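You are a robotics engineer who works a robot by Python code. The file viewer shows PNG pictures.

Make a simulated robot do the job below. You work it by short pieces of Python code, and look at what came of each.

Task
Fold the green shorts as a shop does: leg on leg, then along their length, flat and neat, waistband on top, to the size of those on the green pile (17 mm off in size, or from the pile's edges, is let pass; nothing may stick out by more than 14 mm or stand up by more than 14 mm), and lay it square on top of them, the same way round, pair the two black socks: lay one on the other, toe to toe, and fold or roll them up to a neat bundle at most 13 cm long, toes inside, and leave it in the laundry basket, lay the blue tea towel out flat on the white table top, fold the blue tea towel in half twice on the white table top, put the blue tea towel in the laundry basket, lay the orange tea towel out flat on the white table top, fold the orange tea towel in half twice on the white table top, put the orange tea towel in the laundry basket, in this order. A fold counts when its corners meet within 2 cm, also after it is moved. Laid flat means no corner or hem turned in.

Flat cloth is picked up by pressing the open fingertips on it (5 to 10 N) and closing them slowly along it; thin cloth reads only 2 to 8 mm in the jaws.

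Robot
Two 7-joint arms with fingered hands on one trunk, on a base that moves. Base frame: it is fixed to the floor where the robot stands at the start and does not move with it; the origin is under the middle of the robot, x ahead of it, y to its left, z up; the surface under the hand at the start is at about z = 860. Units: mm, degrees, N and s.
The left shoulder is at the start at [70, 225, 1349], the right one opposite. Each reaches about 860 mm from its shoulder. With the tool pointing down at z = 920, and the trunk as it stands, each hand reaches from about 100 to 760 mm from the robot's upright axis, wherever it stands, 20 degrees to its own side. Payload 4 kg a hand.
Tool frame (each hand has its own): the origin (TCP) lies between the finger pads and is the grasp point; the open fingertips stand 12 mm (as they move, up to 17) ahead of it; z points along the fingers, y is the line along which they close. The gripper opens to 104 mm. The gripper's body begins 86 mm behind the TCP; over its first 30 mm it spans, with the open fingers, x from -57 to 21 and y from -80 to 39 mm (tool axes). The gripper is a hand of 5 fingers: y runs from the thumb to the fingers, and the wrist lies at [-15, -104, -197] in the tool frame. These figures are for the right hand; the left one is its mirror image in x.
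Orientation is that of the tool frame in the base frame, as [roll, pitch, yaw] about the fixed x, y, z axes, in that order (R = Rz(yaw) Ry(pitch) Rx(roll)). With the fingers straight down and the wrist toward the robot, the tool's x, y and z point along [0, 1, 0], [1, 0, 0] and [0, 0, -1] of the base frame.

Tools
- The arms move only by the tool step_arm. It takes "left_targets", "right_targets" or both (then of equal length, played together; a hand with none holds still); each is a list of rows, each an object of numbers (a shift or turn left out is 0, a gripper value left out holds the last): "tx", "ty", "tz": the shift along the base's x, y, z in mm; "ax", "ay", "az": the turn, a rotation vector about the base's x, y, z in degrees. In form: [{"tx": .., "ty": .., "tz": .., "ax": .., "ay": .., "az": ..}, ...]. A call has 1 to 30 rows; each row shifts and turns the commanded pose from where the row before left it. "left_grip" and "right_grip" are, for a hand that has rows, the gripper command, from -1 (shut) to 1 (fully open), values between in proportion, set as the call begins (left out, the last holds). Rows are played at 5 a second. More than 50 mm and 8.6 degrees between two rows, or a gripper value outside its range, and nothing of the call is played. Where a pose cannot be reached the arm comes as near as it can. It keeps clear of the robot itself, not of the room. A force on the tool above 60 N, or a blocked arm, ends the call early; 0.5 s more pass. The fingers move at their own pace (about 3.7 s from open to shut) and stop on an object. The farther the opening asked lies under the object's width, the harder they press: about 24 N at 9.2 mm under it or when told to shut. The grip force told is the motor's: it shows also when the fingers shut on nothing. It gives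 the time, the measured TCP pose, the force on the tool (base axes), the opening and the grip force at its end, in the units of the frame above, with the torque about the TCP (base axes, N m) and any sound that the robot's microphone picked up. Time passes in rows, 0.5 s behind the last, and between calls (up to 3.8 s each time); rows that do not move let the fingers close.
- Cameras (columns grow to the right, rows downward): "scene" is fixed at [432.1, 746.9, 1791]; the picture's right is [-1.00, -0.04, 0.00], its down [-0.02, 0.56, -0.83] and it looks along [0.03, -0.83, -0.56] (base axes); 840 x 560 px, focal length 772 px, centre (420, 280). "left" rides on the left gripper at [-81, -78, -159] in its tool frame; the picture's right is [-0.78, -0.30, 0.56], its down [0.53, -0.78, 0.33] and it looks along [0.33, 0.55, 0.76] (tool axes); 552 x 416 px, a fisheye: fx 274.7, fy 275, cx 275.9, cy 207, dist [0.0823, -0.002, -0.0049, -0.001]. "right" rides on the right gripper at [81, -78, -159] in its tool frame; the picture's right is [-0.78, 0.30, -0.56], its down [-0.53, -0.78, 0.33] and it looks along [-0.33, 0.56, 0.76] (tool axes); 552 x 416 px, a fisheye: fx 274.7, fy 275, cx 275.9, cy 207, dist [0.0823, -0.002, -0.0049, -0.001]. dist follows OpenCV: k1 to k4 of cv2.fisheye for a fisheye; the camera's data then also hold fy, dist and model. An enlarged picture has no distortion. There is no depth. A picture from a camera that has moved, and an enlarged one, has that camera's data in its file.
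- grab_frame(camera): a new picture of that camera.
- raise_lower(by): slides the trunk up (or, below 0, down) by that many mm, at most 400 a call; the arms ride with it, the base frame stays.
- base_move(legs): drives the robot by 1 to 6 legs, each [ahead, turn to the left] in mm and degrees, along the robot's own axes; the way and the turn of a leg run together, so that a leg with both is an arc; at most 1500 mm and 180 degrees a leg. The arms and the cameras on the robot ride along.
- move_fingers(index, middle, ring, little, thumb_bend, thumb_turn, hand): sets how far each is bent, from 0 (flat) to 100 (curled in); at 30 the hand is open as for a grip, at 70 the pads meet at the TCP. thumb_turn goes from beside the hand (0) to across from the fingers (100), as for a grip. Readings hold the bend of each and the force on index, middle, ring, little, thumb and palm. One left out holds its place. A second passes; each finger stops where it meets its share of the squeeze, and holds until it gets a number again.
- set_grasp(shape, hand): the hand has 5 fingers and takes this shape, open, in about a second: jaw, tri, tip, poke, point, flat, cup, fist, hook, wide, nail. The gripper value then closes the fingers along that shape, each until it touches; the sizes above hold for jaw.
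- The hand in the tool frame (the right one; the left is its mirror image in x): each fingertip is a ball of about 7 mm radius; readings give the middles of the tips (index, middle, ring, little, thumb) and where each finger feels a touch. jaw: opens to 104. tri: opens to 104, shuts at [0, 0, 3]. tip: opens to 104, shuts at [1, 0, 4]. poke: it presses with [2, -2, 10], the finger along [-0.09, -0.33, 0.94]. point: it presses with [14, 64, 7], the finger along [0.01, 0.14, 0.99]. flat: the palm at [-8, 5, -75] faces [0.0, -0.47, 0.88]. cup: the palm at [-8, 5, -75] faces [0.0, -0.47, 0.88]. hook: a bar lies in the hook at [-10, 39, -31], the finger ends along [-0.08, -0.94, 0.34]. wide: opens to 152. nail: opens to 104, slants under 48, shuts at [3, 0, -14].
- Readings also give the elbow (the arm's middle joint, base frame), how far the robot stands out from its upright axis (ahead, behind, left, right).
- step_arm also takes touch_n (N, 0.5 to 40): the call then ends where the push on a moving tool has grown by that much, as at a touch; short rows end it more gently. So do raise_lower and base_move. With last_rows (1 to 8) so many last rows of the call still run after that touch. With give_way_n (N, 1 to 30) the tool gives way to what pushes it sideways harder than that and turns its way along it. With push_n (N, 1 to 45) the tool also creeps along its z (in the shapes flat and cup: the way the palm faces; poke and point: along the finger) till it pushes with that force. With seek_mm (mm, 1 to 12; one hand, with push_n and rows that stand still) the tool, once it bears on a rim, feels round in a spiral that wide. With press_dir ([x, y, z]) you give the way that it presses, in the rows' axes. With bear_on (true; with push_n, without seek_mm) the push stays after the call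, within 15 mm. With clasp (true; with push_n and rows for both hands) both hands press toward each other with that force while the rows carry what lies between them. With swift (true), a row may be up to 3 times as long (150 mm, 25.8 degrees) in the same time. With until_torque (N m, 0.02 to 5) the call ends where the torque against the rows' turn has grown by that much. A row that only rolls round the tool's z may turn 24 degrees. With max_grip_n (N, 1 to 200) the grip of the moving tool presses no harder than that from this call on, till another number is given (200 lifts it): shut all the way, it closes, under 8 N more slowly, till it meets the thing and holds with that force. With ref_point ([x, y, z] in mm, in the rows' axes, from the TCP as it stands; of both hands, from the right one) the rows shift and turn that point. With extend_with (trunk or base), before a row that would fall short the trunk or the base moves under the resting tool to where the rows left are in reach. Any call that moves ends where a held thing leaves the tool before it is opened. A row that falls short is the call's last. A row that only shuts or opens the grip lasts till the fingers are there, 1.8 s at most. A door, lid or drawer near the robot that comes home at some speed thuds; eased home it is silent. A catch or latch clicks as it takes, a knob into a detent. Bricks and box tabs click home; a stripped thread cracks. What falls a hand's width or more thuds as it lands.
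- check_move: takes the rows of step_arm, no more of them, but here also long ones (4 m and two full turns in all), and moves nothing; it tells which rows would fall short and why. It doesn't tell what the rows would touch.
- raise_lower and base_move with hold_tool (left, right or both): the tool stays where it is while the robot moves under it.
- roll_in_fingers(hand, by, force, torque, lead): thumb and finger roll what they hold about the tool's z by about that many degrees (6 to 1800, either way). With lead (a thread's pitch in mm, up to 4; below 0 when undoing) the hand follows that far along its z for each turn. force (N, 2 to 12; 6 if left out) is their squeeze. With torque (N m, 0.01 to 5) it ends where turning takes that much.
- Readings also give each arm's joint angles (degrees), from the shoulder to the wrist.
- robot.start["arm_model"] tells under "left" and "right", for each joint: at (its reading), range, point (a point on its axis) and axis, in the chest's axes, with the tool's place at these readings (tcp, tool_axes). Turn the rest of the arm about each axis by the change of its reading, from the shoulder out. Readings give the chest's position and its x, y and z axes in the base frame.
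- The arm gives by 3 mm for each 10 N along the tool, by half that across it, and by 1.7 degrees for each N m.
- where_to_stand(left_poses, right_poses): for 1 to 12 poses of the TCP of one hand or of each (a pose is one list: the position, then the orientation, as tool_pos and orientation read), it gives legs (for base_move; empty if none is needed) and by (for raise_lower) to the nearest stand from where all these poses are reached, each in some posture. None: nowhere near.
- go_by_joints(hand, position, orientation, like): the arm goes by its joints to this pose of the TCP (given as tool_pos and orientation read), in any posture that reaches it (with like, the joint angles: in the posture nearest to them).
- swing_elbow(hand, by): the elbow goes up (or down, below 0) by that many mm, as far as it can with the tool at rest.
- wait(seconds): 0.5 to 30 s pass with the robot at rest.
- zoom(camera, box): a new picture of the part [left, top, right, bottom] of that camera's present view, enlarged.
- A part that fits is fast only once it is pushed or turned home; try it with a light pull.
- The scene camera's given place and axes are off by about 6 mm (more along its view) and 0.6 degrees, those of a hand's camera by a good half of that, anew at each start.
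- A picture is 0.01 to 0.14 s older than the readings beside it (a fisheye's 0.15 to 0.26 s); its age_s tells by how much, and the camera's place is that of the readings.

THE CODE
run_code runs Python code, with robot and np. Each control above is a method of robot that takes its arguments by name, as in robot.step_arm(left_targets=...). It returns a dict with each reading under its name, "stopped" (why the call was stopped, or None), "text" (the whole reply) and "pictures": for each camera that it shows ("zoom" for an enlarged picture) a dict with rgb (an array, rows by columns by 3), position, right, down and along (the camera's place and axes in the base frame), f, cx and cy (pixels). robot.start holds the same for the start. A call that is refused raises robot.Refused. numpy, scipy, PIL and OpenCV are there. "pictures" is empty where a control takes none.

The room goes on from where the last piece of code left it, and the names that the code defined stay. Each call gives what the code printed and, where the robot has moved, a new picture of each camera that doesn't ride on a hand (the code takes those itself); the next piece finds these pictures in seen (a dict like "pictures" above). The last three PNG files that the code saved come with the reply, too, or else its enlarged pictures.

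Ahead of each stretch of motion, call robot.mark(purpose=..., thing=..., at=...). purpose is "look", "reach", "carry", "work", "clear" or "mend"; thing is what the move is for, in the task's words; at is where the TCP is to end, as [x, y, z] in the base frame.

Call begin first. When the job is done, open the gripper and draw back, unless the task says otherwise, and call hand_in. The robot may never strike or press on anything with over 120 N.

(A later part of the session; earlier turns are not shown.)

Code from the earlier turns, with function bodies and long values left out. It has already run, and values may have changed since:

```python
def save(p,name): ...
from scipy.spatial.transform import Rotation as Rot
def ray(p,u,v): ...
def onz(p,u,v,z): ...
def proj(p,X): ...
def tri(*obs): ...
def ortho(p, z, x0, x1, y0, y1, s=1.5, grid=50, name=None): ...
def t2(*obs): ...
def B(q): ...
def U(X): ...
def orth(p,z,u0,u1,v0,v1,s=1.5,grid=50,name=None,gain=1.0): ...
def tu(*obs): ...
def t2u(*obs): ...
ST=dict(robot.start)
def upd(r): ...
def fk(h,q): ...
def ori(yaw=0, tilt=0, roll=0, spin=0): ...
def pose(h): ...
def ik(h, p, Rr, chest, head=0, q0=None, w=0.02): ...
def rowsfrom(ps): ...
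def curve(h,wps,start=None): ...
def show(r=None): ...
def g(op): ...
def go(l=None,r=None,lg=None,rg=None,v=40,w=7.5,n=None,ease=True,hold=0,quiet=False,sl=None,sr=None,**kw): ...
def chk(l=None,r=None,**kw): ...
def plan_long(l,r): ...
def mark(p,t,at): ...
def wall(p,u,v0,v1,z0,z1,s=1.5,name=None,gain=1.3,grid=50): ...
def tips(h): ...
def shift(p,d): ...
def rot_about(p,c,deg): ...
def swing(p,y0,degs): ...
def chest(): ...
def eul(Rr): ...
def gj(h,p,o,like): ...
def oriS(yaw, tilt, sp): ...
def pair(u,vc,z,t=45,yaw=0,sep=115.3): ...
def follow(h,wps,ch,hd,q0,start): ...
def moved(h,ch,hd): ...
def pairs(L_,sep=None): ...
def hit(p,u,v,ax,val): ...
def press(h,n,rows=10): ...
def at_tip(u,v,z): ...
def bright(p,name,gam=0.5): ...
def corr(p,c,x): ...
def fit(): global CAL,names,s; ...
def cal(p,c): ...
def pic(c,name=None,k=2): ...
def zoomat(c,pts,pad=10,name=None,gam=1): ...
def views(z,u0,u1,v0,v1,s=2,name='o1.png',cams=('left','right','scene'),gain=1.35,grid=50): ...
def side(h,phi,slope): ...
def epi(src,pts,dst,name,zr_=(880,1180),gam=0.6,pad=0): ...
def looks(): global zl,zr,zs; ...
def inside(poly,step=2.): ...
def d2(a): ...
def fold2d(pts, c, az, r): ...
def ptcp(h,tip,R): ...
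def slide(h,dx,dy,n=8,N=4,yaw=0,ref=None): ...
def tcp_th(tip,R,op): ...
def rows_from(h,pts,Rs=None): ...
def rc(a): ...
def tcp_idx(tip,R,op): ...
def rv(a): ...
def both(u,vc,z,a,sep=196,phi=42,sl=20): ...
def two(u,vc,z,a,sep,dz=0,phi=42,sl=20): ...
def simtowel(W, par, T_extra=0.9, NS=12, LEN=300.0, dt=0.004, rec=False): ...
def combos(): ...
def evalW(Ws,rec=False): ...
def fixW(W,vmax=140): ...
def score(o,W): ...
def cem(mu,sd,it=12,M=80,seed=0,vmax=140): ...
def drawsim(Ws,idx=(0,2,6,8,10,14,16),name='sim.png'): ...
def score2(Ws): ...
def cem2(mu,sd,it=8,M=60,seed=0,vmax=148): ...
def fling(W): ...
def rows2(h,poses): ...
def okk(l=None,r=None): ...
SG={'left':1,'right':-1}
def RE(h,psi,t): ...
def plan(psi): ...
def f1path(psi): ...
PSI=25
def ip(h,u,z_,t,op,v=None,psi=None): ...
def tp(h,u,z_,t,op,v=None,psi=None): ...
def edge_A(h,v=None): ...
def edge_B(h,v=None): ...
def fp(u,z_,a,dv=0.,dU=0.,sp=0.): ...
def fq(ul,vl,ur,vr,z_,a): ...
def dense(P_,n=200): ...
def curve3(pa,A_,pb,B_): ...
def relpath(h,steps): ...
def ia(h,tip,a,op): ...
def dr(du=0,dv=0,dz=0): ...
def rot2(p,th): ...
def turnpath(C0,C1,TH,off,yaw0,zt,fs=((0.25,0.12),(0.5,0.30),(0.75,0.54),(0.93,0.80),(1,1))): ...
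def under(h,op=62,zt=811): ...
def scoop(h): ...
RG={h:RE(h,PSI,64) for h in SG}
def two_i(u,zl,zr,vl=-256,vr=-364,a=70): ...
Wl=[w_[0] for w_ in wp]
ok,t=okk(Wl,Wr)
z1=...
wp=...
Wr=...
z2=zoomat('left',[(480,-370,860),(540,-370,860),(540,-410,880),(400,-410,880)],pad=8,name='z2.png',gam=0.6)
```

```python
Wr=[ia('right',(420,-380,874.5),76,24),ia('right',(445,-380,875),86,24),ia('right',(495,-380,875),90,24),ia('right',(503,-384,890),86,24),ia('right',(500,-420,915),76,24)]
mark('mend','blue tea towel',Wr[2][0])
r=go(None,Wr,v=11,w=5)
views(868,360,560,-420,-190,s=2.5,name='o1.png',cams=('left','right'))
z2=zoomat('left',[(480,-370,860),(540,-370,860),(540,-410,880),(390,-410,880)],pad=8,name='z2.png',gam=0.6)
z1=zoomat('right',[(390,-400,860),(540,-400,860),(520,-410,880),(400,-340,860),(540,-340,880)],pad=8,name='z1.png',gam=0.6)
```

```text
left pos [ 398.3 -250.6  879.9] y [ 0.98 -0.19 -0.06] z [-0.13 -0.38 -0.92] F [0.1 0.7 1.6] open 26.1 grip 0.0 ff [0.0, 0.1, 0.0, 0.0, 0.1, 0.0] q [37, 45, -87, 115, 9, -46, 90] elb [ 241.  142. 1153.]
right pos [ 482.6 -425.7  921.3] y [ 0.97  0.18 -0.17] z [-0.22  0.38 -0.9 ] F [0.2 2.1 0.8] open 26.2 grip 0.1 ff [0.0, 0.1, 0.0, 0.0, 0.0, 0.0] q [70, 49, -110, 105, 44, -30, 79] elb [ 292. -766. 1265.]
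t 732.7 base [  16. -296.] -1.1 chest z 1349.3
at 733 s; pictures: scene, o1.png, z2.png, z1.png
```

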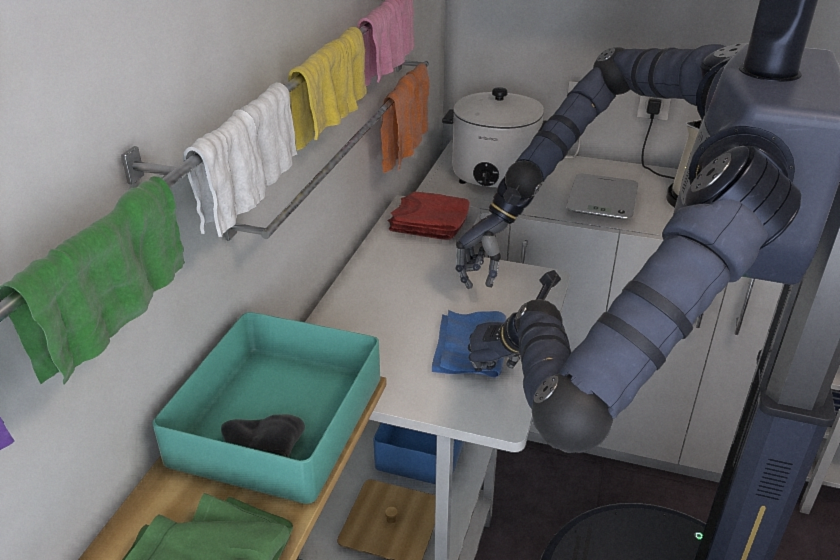

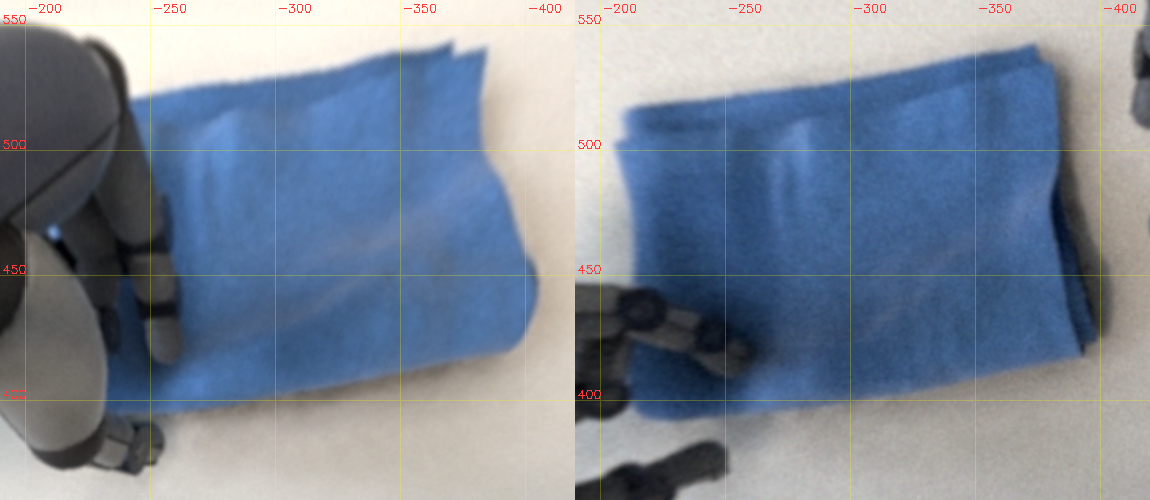

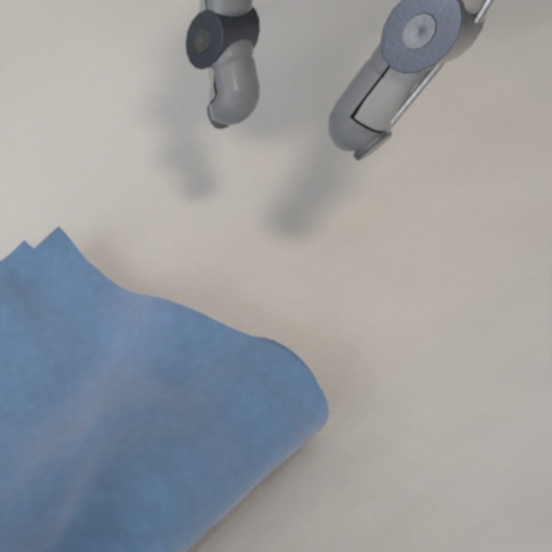

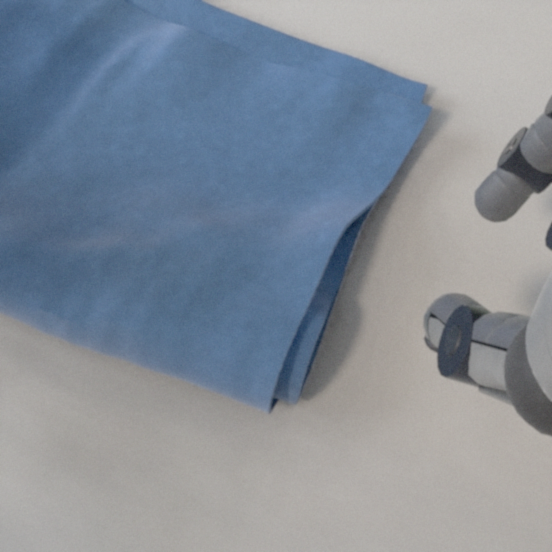

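```python
print('BR',tu((z2,59,226),(z1,433,107)),'FL',tu((z2,24,240),(z1,427,85)))
KP=dict(FL=(543,-374),foldL=(517,-211),c1=(393,-215),c2=(421,-394))
C0=np.array([486.5,-287.]); C1=np.array([383.,-278.]); TH=-101
T,mins=turnpath(C0,C1,TH,np.zeros(2),99,871.5,fs=((0.25,0.1),(0.5,0.25),(0.75,0.47),(0.93,0.75),(1,1)))
T=[(p,R_@Rot.from_euler('x',-0.9,degrees=True).as_matrix()) for p,R_ in T]; print(mins)
Wr=[(np.array([488,-380,930.]),RE('right',50,-6)),(T[0][0]+[0,-8,42],T[0][1]),(T[0][0]+[0,0,22],T[0][1])]
Wl=[(np.array([385,-215,915.]),rv(62)@RG['left']),ip('left',350,912,30,40,v=-140),ip('left',345,905,38,40,v=-130)]
ok,t=okk(Wl+[Wl[-1]]*len(T),Wr+T); print(ok,t[:400] if not ok else '')
if ok:
    mark('reach','blue tea towel',T[0][0])
    r=go([(pose('left')[0]+[0,2,20],pose('left')[1])]+Wl,[pose('right')]+Wr,lg=g(40),rg=g(88),v=26,w=6.5)
    print(tips('right')[[0,4]])
    views(868,360,560,-420,-190,s=2.5,name='o1.png',cams=('right','scene'))
    z1=zoomat('left',[(390,-400,860),(545,-380,860),(520,-210,890),(390,-210,860)],pad=8,name='z1.png',gam=0.6)
```

```text
BR (array([ 534.6, -382.2,  872.2]), [0.9, 0.9]) FL (array([ 544.7, -373.6,  864.9]), [1.1, 1.1])
[393. 371. 336. 318. 307. 287.]
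True 
left pos [ 323.2 -120.6  890.8] y [ 0.71 -0.34  0.61] z [ 0.55 -0.26 -0.79] F [1.9 1.5 0.9] open 40.5 grip 0.1 ff [0.0, 0.0, 0.1, 0.1, 0.0, 0.0] q [5, 64, -86, 115, -87, -55, 126] elb [ 111.  211. 1187.]
right pos [ 486.3 -286.4  893.7] y [-0.15  0.99  0.02] z [-0.01  0.02 -1.  ] F [-0.5  1.   0.2] open 87.8 grip 0.0 ff [0.0, 0.0, 0.1, 0.0, 0.1, 0.0] q [71, 19, -109, 77, 115, -36, -62] elb [ 377. -623. 1239.]
t 737.0 base [  16. -296.] -1.1 chest z 1349.8
[[ 477.9 -235.5  890.7]
 [ 494.3 -337.4  889.5]]
at 737 s; pictures: scene, o1.png, z1.png
```

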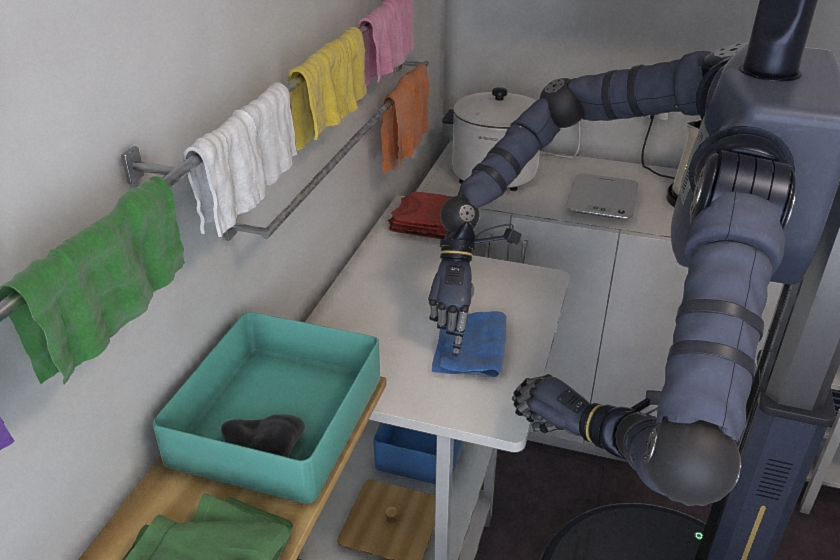

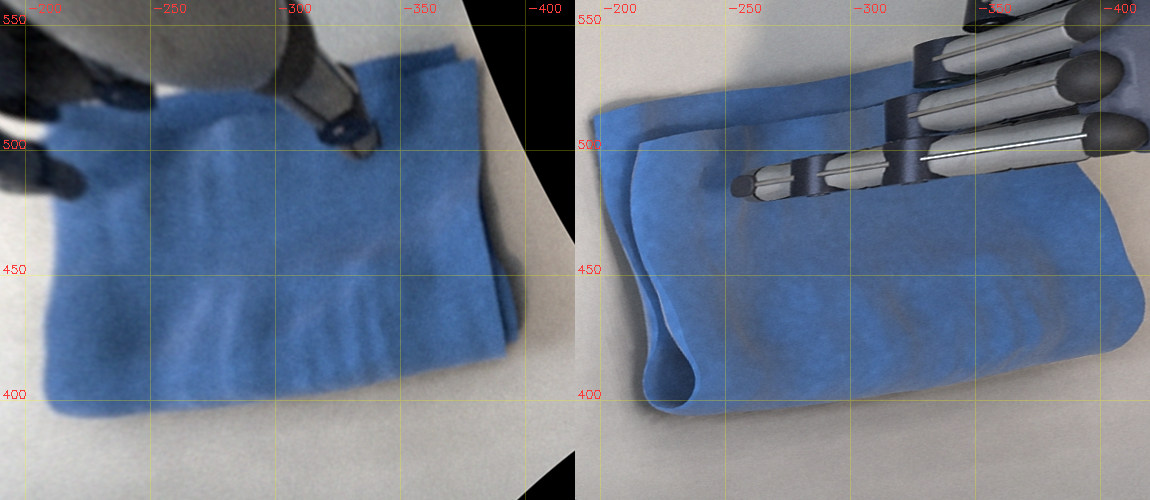

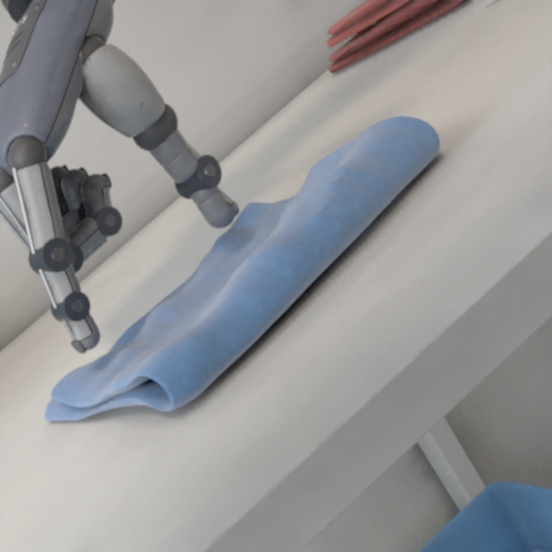

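```python
T,mins=turnpath(C0,C1,TH,np.zeros(2),99,872.3,fs=((0.25,0.1),(0.5,0.25),(0.75,0.47),(0.93,0.75),(1,1)))
T=[(p,R_@Rot.from_euler('x',-0.3,degrees=True).as_matrix()) for p,R_ in T]
mark('carry','blue tea towel',T[-1][0])
f0=ST['right_ft_force'][2]
r=go(None,[T[0]],n=3,ease=False)
print(tips('right')[[0,4]])
if ST['right_ft_force'][2]-f0>2.5:
    r=go(None,T[1:],v=12,w=6,sr=T[0])
    print(tips('right')[[0,4]])
    views(868,270,490,-380,-160,s=2.5,name='o1.png',cams=('right','scene'))
    z1=zoomat('left',[(280,-190,840),(280,-340,840),(340,-340,895),(340,-190,895)],pad=8,name='z1.png',gam=0.6)
```

```text
left pos [ 323.3 -120.7  891.3] y [ 0.71 -0.34  0.61] z [ 0.56 -0.26 -0.79] F [2.3 1.6 1.1] open 40.5 grip 0.1 ff [0.0, 0.0, 0.1, 0.0, 0.0, 0.0] q [5, 64, -86, 116, -87, -55, 126] elb [ 111.  211. 1187.]
right pos [ 487.  -286.8  873.3] y [-0.15  0.99  0.  ] z [ 0.  0. -1.] F [0.1 0.4 3.4] open 88.0 grip 0.1 ff [0.0, 0.0, 0.1, 0.1, 0.0, 0.0] q [68, 18, -109, 74, 114, -36, -64] elb [ 374. -616. 1227.]
t 737.8 base [  16. -296.] -1.1 chest z 1349.8
[[ 478.6 -235.9  869.5]
 [ 495.  -337.8  869.9]]
left pos [ 323.4 -120.6  891.2] y [ 0.71 -0.34  0.61] z [ 0.56 -0.26 -0.79] F [2.5 0.8 1.2] open 40.5 grip 0.0 ff [0.0, 0.0, 0.1, 0.0, 0.1, 0.0] q [5, 64, -86, 116, -87, -55, 126] elb [ 111.  211. 1187.]
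right pos [ 382.8 -277.5  874. ] y [ 1.   -0.03  0.01] z [ 0.01 -0.   -1.  ] F [1.7 1.  2.8] open 84.5 grip 0.7 ff [0.0, 0.0, 0.1, 0.0, 0.1, 0.0] q [35, 16, -91, 107, -2, -92, 91] elb [ 267. -599. 1085.]
t 742.3 base [  16. -296.] -1.1 chest z 1348.7
[[ 431.9 -279.2  870.9]
 [ 335.5 -276.6  869.5]]
at 742 s; pictures: scene, o1.png, z1.png
```

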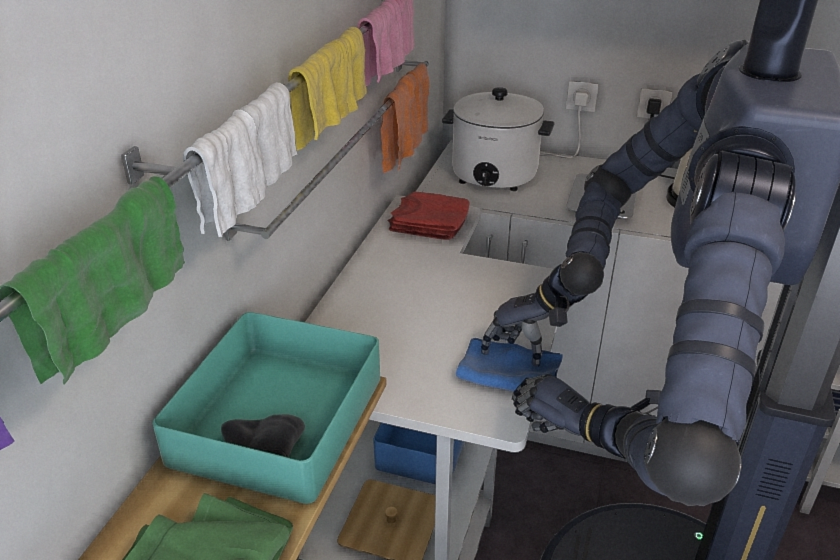

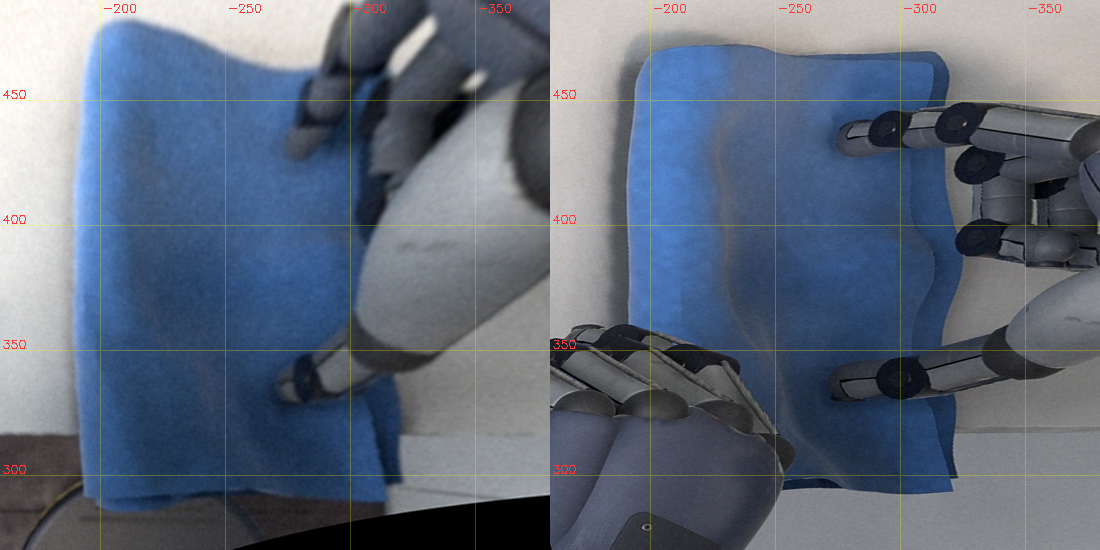

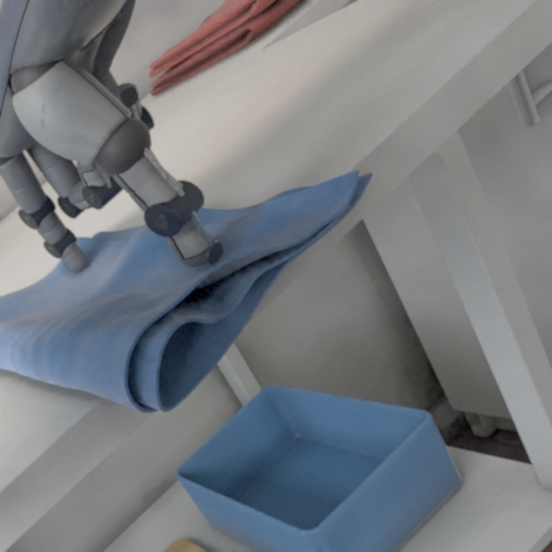

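```python
Wl=[ip('left',312,903,45,50,v=-190),tp('left',252,838,58,50,v=-252),tp('left',262,828,64,50,v=-268)]
ok,t=okk(Wl,None); print(ok,t[:300] if not ok else '')
if ok:
    mark('reach','blue tea towel',(308,-282,866))
    r=go(Wl,None,lg=g(50),v=26,w=6.5)
    print(tips('left')[[0,4]])
    z1=zoomat('left',[(290,-190,840),(290,-330,840),(300,-330,895),(300,-190,895)],pad=8,name='z1.png',gam=0.55)
    z2=zoomat('left',[(290,-285,850),(290,-330,850),(300,-330,880),(300,-285,880)],pad=8,name='z2.png',gam=0.55)
```

```text
True 
left pos [ 273.5 -274.   858.7] y [ 0.39 -0.18  0.9 ] z [ 0.82 -0.38 -0.44] F [2.8 3.1 1.8] open 49.3 grip 0.2 ff [0.1, 0.0, 0.0, 0.0, 0.0, 0.0] q [0, 30, -92, 83, -114, -80, 131] elb [  91.   70. 1052.]
right pos [ 382.8 -277.6  873.9] y [ 1.   -0.03  0.01] z [ 0.01 -0.   -1.  ] F [1.3 0.9 2.5] open 84.5 grip 0.0 ff [0.0, 0.0, 0.0, 0.0, 0.0, 0.0] q [35, 16, -91, 107, -2, -92, 91] elb [ 267. -599. 1085.]
t 744.5 base [  16. -296.] -1.1 chest z 1349.0
[[ 289.3 -281.5  885.8]
 [ 263.7 -269.5  827.8]]
at 745 s; pictures: scene, z1.png, z2.png
```

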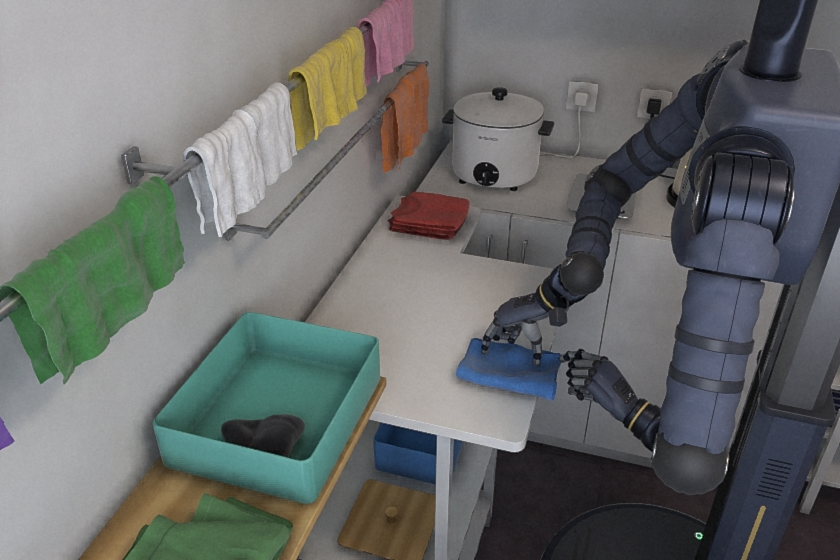

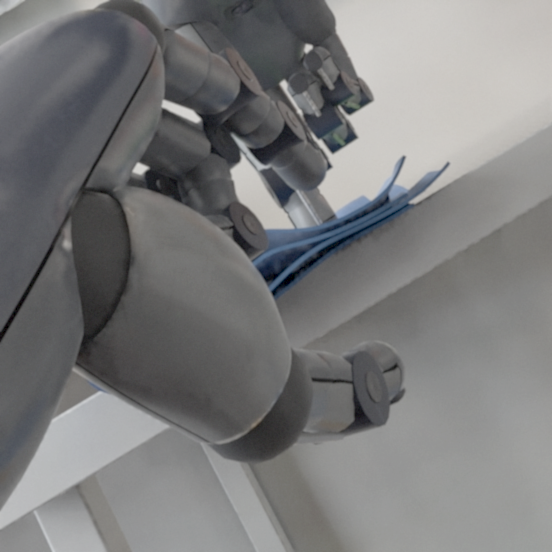

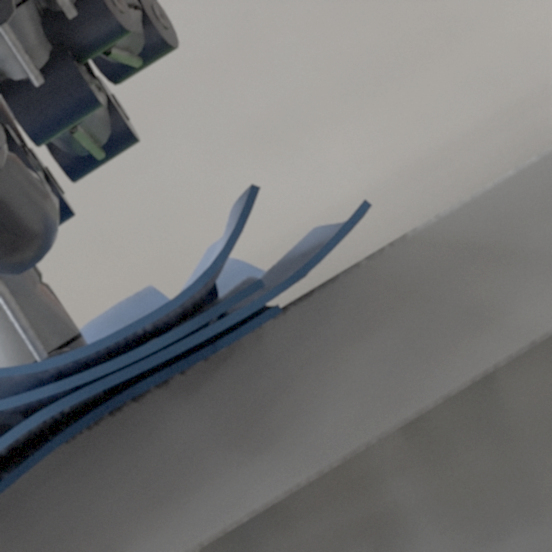

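```python
z3=zoomat('scene',[(280,-285,850),(280,-335,850),(340,-335,880),(340,-285,880)],pad=8,name='z3.png',gam=0.6)
z4=zoomat('right',[(285,-285,860),(285,-335,860),(340,-335,870),(340,-285,870)],pad=8,name='z4.png',gam=0.6)
for n,uv in dict(BR=(256,187),FR=(262,281),FL=(370,204),BL=(278,310)).items():
    print(n,[hit(z2,*uv,0,u).tolist() for u in (291,297,303)])
```

```text
BR [[291.0, -311.0, 874.0], [297.0, -312.0, 874.0], [303.0, -313.0, 874.0]]
FR [[291.0, -305.0, 863.0], [297.0, -306.0, 863.0], [303.0, -307.0, 864.0]]
FL [[291.0, -322.0, 865.0], [297.0, -323.0, 865.0], [303.0, -325.0, 865.0]]
BL [[291.0, -305.0, 859.0], [297.0, -306.0, 859.0], [303.0, -307.0, 859.0]]
at 745 s; pictures: z3.png, z4.png
```

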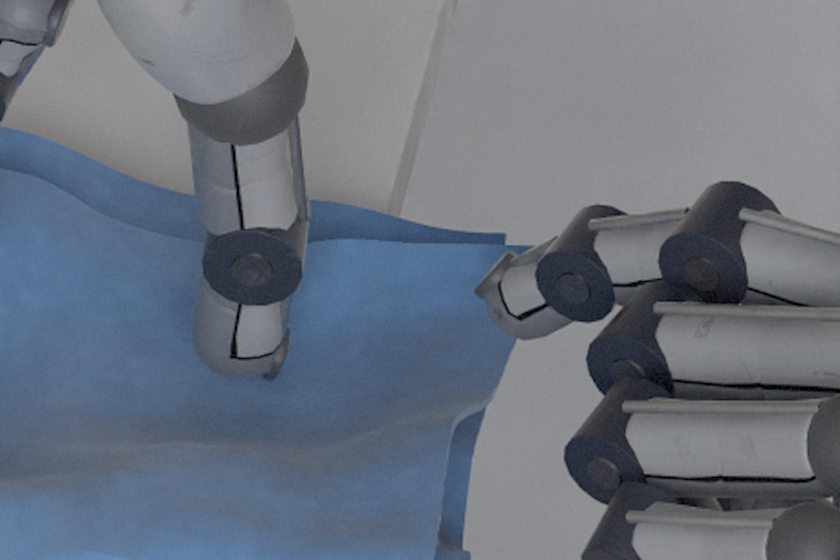

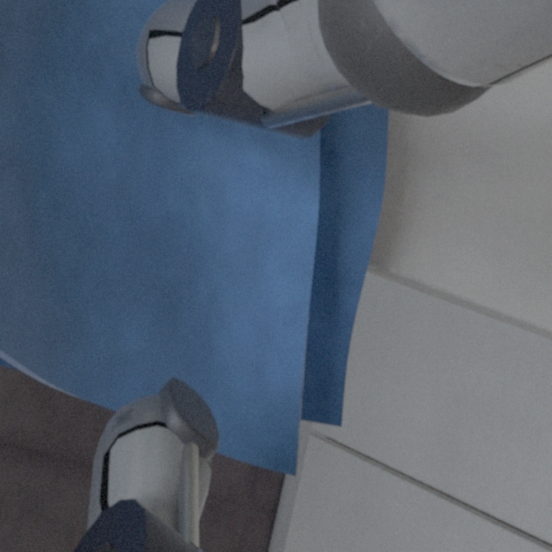

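```python
zA=z2
Tn=(T[-1][0]+[-7,0,0],T[-1][1])
Wl=[tp('left',285,826,65,50,v=-270),tp('left',306.5,828,66,50,v=-271)]
r=go(Wl[:1],[Tn],n=3,ease=False,sr=T[-1],quiet=True)
print(tips('right')[[0,4]])
z2=zoomat('left',[(283,-285,850),(283,-330,850),(293,-330,880),(293,-285,880)],pad=8,name='z2.png',gam=0.55)
z4=zoomat('right',[(280,-285,860),(280,-335,860),(340,-335,870),(340,-285,870)],pad=8,name='z4.png',gam=0.6)
```

```text
[[ 425.1 -279.8  870.8]
 [ 328.5 -276.6  870. ]]
at 746 s; pictures: scene, z2.png, z4.png
```

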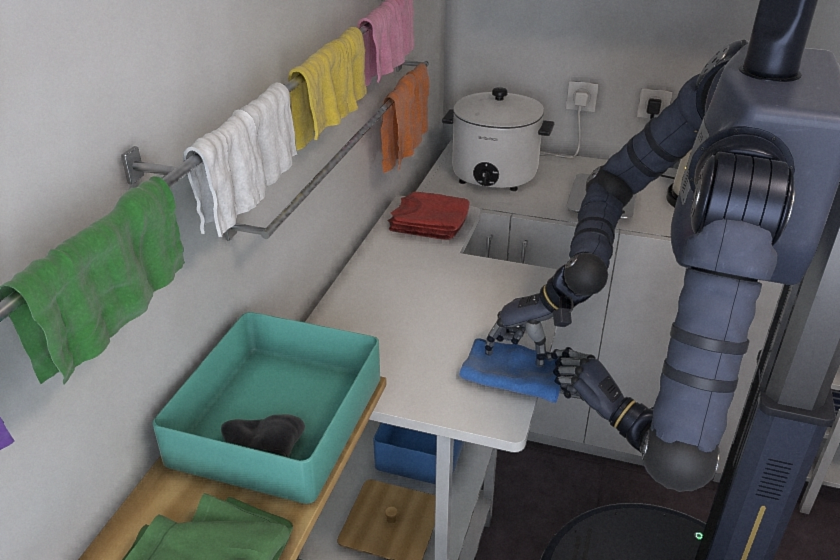

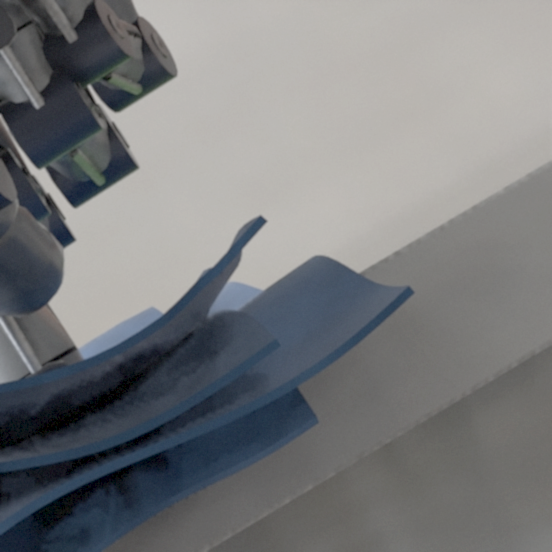

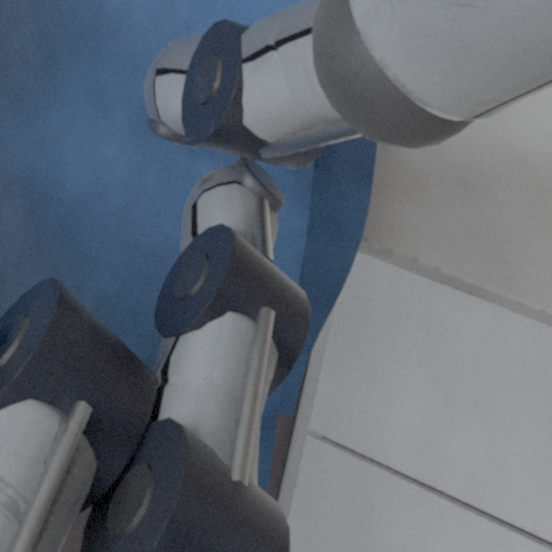

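```python
for n,uv in dict(BR=(265,219),FR=(278,344),FL=(412,290),BL=(318,420)).items():
    print(n,[hit(z2,*uv,0,u).tolist() for u in (284,290,296)])
mark('reach','blue tea towel',(308,-273,866))
Wr=[(Tn[0]+[2,-2,26],Tn[1]),(np.array([420,-380,950.]),ori(12,8)),(np.array([420,-470,985.]),ori(20,15))]
Wl=[pose('left'),tp('left',298,826,66,50,v=-271),tp('left',306.5,828,66,50,v=-272)]
ok,t=okk(Wl,Wr); print(ok,t[:300] if not ok else '')
if ok:
    r=go(Wl,Wr,rg=g(36),v=32,quiet=True)
    r=go([tp('left',306.5,858.5,62,0,v=-273)],None,lg=-1,n=8,ease=False,hold=3,max_grip_n=18)
    print(tips('left')[[0,4]])
    z2=zoomat('left',[(283,-240,850),(283,-330,850),(293,-330,885),(293,-240,885)],pad=8,name='z2.png',gam=0.55)
    z4=zoomat('right',[(280,-185,860),(280,-335,860),(470,-335,870),(470,-185,880)],pad=8,name='z4.png',gam=0.6)
```

```text
BR [[284.0, -310.0, 869.0], [290.0, -311.0, 870.0], [296.0, -312.0, 870.0]]
FR [[284.0, -303.0, 856.0], [290.0, -304.0, 856.0], [296.0, -305.0, 856.0]]
FL [[284.0, -320.0, 853.0], [290.0, -322.0, 853.0], [296.0, -323.0, 853.0]]
BL [[284.0, -302.0, 846.0], [290.0, -303.0, 846.0], [296.0, -304.0, 845.0]]
True 
left pos [ 307.3 -274.1  867. ] y [ 0.43 -0.2   0.88] z [ 0.8  -0.37 -0.47] F [1.5 1.6 2.6] open 0.0 grip 18.5 ff [0.0, 0.0, 0.0, 0.1, 0.0, 0.1] q [3, 32, -90, 88, -110, -74, 130] elb [ 105.   79. 1057.]
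right pos [ 388.7 -298.1  915.8] y [1.   0.03 0.04] z [ 0.04  0.   -1.  ] F [0.  0.3 0.5] open 35.4 grip 0.1 ff [0.0, 0.0, 0.1, 0.0, 0.0, 0.1] q [39, 21, -90, 116, -1, -93, 88] elb [ 277. -628. 1102.]
t 749.4 base [  16. -296.] -1.1 chest z 1348.5
[[ 310.3 -278.3  869. ]
 [ 305.8 -274.1  855.4]]
at 750 s; pictures: scene, z2.png, z4.png
```

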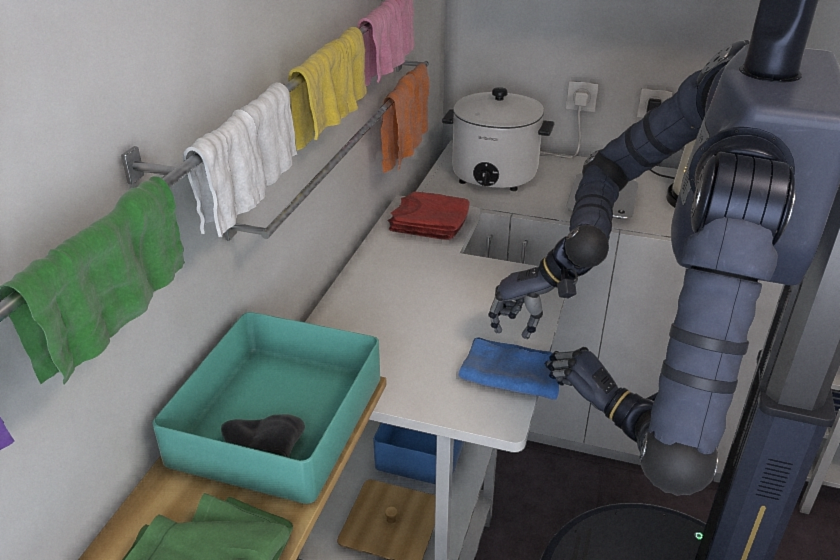

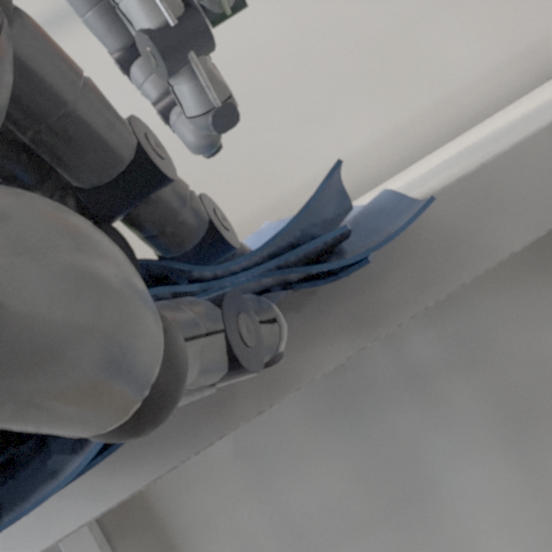

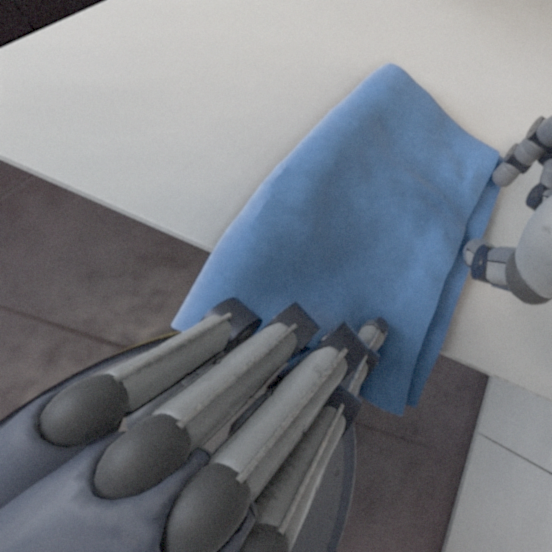

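```python
_go=go
def go(*a,**k):
    q=k.get('quiet',False); res=_go(*a,**k)
    if q and res.get('stopped'): print('STOPPED:',res['stopped'])
    return res
for n,uv in dict(BR=(340,160),FR=(349,231),FL=(434,198),BL=(368,262)).items():
    print(n,[hit(z2,*uv,0,u).tolist() for u in (284,290,296)])
print('BR',tu((z2,340,160),(z4,404,415)),'FL',tu((z2,434,198),(z4,418,405)))
print('far corners',hit(z4,392,64,2,878),hit(z4,505,158,2,868),'near loop',hit(z4,174,328,2,865))
z3=zoomat('scene',[(561,-62,950),(793,-62,1035),(793,211,1035),(561,211,950)],pad=8,name='z3.png',gam=0.7)
```

```text
BR [[284.0, -307.0, 876.0], [290.0, -309.0, 876.0], [296.0, -310.0, 876.0]]
FR [[284.0, -301.0, 863.0], [290.0, -302.0, 863.0], [296.0, -303.0, 863.0]]
FL [[284.0, -319.0, 860.0], [290.0, -321.0, 860.0], [296.0, -322.0, 859.0]]
BL [[284.0, -301.0, 856.0], [290.0, -302.0, 856.0], [296.0, -303.0, 855.0]]
BR (array([ 287.1, -309.1,  876.8]), [1.2, 1.2]) FL (array([ 291.4, -322.3,  860.1]), [1.2, 1.2])
far corners [ 463. -202.  878.] [ 462. -316.  868.] near loop [ 287. -203.  865.]
at 750 s; pictures: z3.png
```

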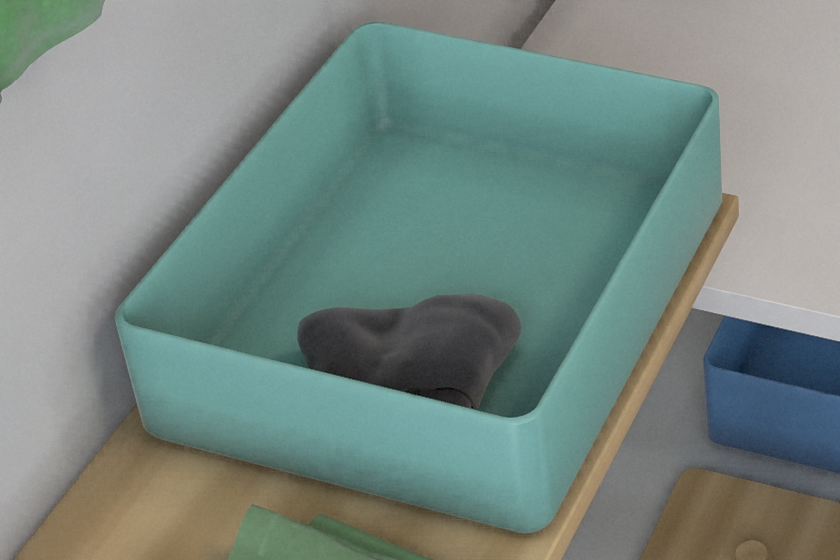

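```python
Rpat=ori(40,20)
def rp(u,v,z_): return (tcp_idx(np.array([u,v,z_],float),Rpat,36),Rpat)
Wr=[(np.array([350,-345,915.]),ori(20,10)),rp(300,-345,885),rp(299,-338,853)]
Wl=[tp('left',306,856,62,6,v=-274),tp('left',306,853,62,13,v=-278),tp('left',306,853,62,14,v=-286)]
ok,t=okk(Wl+[Wl[-1]],Wr+[rp(299,-316,853)]); print(ok,t[:300] if not ok else '')
if ok:
    mark('mend','blue tea towel',Wr[-1][0])
    r=go(Wl,Wr,lg=g(14),rg=g(36),v=16,w=6)
    print(tips('left')[[0,4]],tips('right'))
    z2=zoomat('left',[(283,-250,845),(283,-350,845),(293,-350,890),(293,-250,890)],pad=8,name='z2.png',gam=0.55)
    z4=zoomat('right',[(280,-260,860),(280,-350,860),(350,-350,870),(350,-260,880)],pad=8,name='z4.png',gam=0.6)
```

```text
True 
left pos [ 311.3 -287.5  865.5] y [ 0.43 -0.2   0.88] z [ 0.8  -0.37 -0.47] F [3.7 3.3 1.1] open 16.8 grip 0.1 ff [0.1, 0.0, 0.0, 0.0, 0.0, 0.0] q [3, 30, -89, 86, -109, -73, 129] elb [ 106.   69. 1052.]
right pos [ 280.9 -353.9  848.3] y [0.72 0.61 0.34] z [ 0.26  0.22 -0.94] F [-0.2  1.8  1.3] open 35.5 grip 0.1 ff [0.0, 0.0, 0.0, 0.1, 0.1, 0.1] q [31, 45, -111, 118, -48, -52, 94] elb [ 197. -749. 1134.]
t 752.5 base [  16. -296.] -1.1 chest z 1348.5
[[ 320.5 -293.2  876.3]
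 [ 307.4 -285.6  850.8]] [[ 299.8 -338.2  853.3]
 [ 271.4 -373.5  890.4]
 [ 277.3 -389.6  897. ]
 [ 281.9 -399.6  904.4]
 [ 263.1 -369.4  836.2]]
at 752 s; pictures: scene, z2.png, z4.png
```

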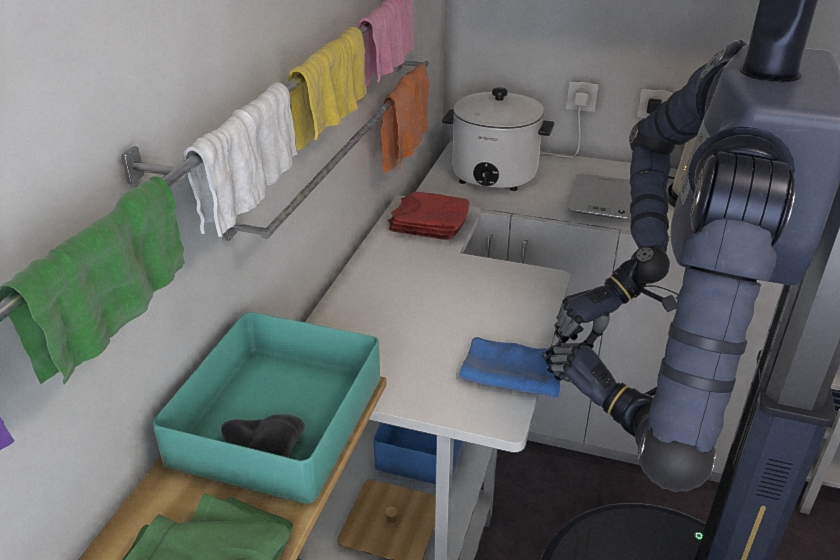

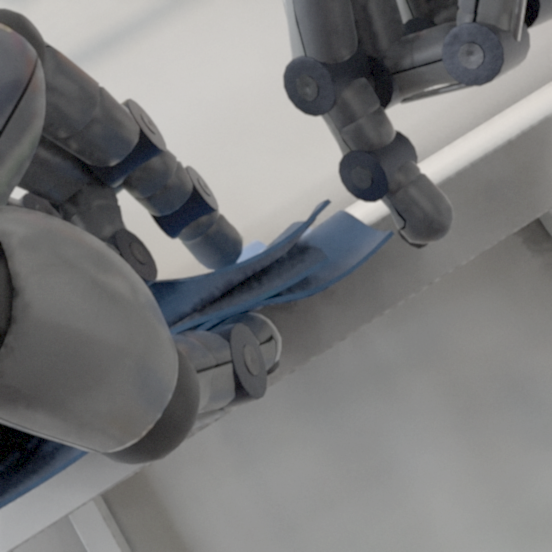

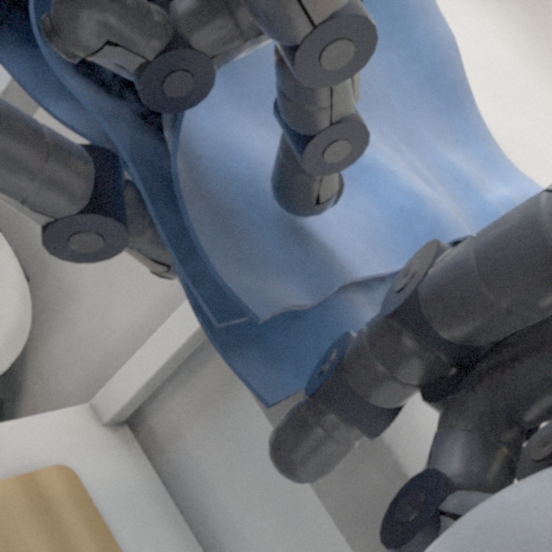

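```python
cFL=tu((z2,392,233),(z4,268,408)); cBR=tu((z2,329,202),(z4,260,322)); cFR=tu((z2,328,258),(z4,217,328))
print(cFL,cBR,cFR)
u_=cFL[0][0]+6; v_=cFR[0][1]-7-7.5; z_=cFL[0][2]-3
print(u_,v_,z_)
r=go(None,[rp(u_,-336,z_),rp(u_,v_,z_)],v=4,ease=False)
print(tips('right')[0])
z2=zoomat('left',[(283,-250,845),(283,-350,845),(293,-350,890),(293,-250,890)],pad=8,name='z2.png',gam=0.55)
z4=zoomat('right',[(280,-260,860),(280,-350,860),(350,-350,870),(350,-260,880)],pad=8,name='z4.png',gam=0.6)
```

```text
(array([ 295.3, -329.7,  855.3]), [0.9, 0.9]) (array([ 287.6, -319.4,  869.5]), [1.0, 1.0]) (array([ 291.3, -312.9,  858.5]), [1.1, 1.1])
301.3 -327.4 852.3
left pos [ 311.2 -287.3  865.5] y [ 0.43 -0.2   0.88] z [ 0.8  -0.37 -0.47] F [3.7 3.3 1.3] open 14.1 grip 6.2 ff [0.1, 0.0, 0.0, 0.0, 0.0, 0.0] q [3, 30, -89, 86, -109, -73, 129] elb [ 106.   69. 1052.]
right pos [ 281.9 -342.5  847.8] y [0.72 0.61 0.34] z [ 0.26  0.22 -0.94] F [-1.   1.   0.4] open 35.4 grip 0.1 ff [0.0, 0.1, 0.1, 0.0, 0.1, 0.0] q [31, 43, -112, 118, -47, -53, 93] elb [ 203. -740. 1128.]
t 753.7 base [  16. -296.] -1.1 chest z 1348.4
[ 300.8 -326.8  852.8]
at 754 s; pictures: scene, z2.png, z4.png
```

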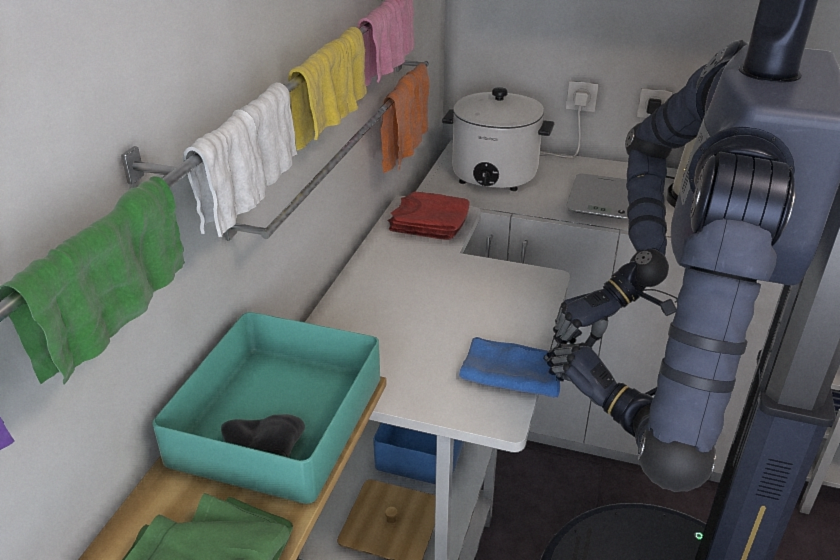

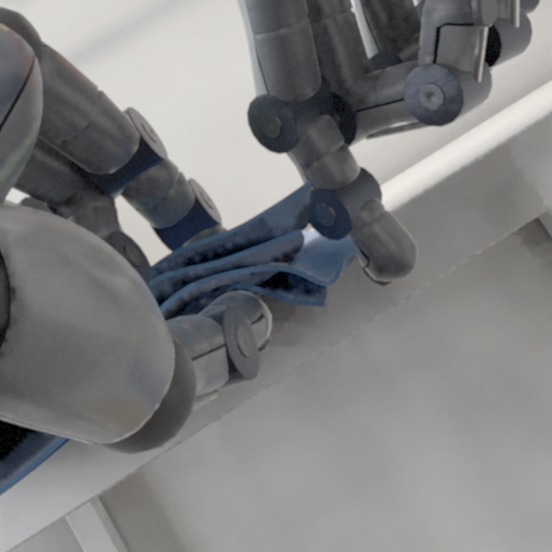

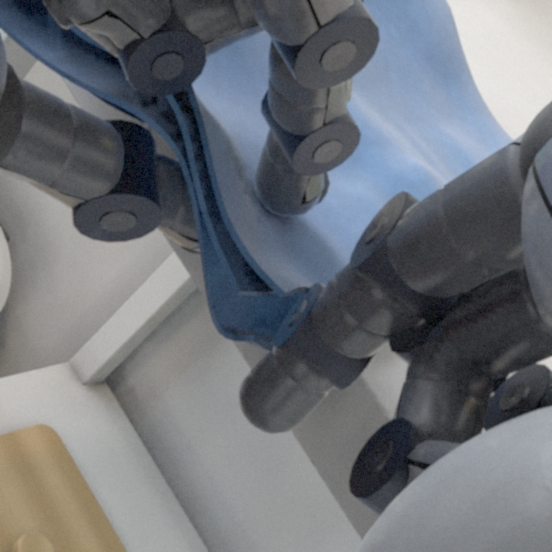

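```python
r=go([tp('left',305,850,62,26,v=-287),tp('left',305,850,62,28,v=-297)],[rp(u_,v_,z_),rp(u_,v_+1.5,z_)],lg=g(28),rg=g(36),n=4,ease=False)
z1=zoomat('left',[(283,-260,845),(283,-350,845),(293,-350,890),(293,-260,890)],pad=8,name='z1.png',gam=0.55)
print(tips('left')[[0,4]],tips('right')[0])
```

```text
left pos [ 312.3 -301.2  870.1] y [ 0.43 -0.2   0.88] z [ 0.8  -0.37 -0.47] F [2.3 2.5 1.5] open 27.4 grip 0.2 ff [0.0, 0.0, 0.0, 0.1, 0.0, 0.1] q [3, 28, -89, 87, -109, -72, 127] elb [ 106.   62. 1048.]
right pos [ 283.3 -342.3  847.8] y [0.72 0.6  0.35] z [ 0.27  0.22 -0.94] F [-1.4  1.1  0.9] open 35.4 grip 0.1 ff [0.1, 0.0, 0.1, 0.0, 0.0, 0.0] q [31, 43, -111, 117, -48, -53, 93] elb [ 203. -740. 1128.]
t 755.8 base [  16. -296.] -1.1 chest z 1348.4
[[ 324.6 -306.7  886.5]
 [ 305.9 -298.8  849.5]] [ 302.1 -326.6  852.9]
at 756 s; pictures: scene, z1.png
```

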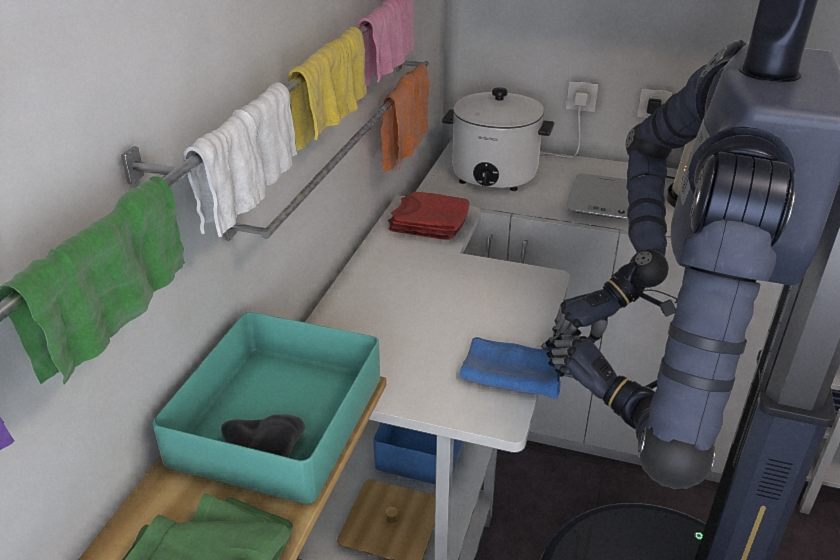

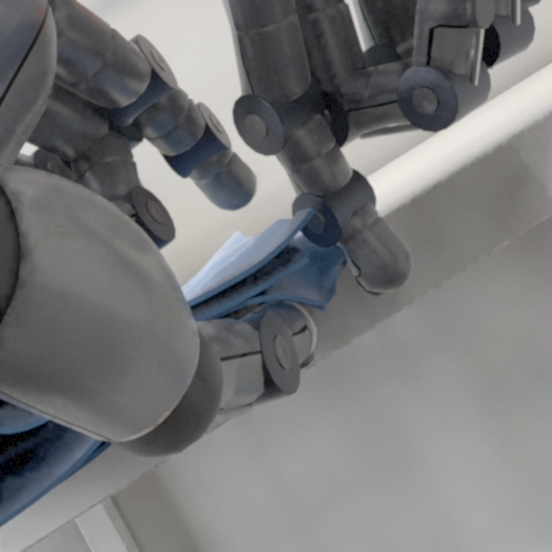

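```python
r=go([tp('left',306,858,62,0,v=-296)],None,lg=-1,n=5,ease=False,hold=3,max_grip_n=18)
mark('clear','blue tea towel',(300,-400,900))
r=go(None,[rp(u_-2,-345,z_+2),rp(295,-385,895)],v=18)
print(tips('left')[[0,4]])
z2=zoomat('left',[(283,-260,845),(283,-340,845),(293,-340,885),(293,-260,885)],pad=8,name='z2.png',gam=0.55)
z4=zoomat('right',[(280,-260,855),(280,-340,855),(350,-340,870),(350,-260,880)],pad=8,name='z4.png',gam=0.6)
```

```text
left pos [ 307.8 -296.8  867.1] y [ 0.42 -0.2   0.88] z [ 0.8  -0.38 -0.47] F [3.5 0.9 4.8] open 0.0 grip 17.9 ff [0.1, 0.0, 0.1, 0.1, 0.0, 0.0] q [3, 29, -90, 86, -110, -73, 128] elb [ 106.   64. 1049.]
right pos [ 283.3 -342.2  847.8] y [0.72 0.6  0.35] z [ 0.27  0.22 -0.94] F [-1.5  1.2  0.9] open 35.5 grip 0.0 ff [0.0, 0.1, 0.0, 0.0, 0.1, 0.0] q [31, 43, -111, 117, -48, -53, 93] elb [ 203. -740. 1128.]
t 757.9 base [  16. -296.] -1.1 chest z 1348.4
left pos [ 307.9 -296.8  867.1] y [ 0.42 -0.2   0.89] z [ 0.8  -0.38 -0.46] F [3.3 0.9 4.8] open 0.0 grip 17.7 ff [0.1, 0.0, 0.1, 0.1, 0.0, 0.0] q [3, 28, -90, 86, -110, -73, 128] elb [ 106.   64. 1050.]
right pos [ 276.5 -400.5  890.7] y [0.73 0.6  0.34] z [ 0.26  0.22 -0.94] F [-0.   1.6  1.1] open 35.5 grip 0.1 ff [0.0, 0.1, 0.1, 0.1, 0.1, 0.0] q [34, 57, -113, 128, -50, -50, 94] elb [ 180. -794. 1181.]
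t 759.6 base [  16. -296.] -1.1 chest z 1348.6
[[ 314.1 -300.7  872.4]
 [ 307.8 -296.6  859.6]]
at 760 s; pictures: scene, z2.png, z4.png
```

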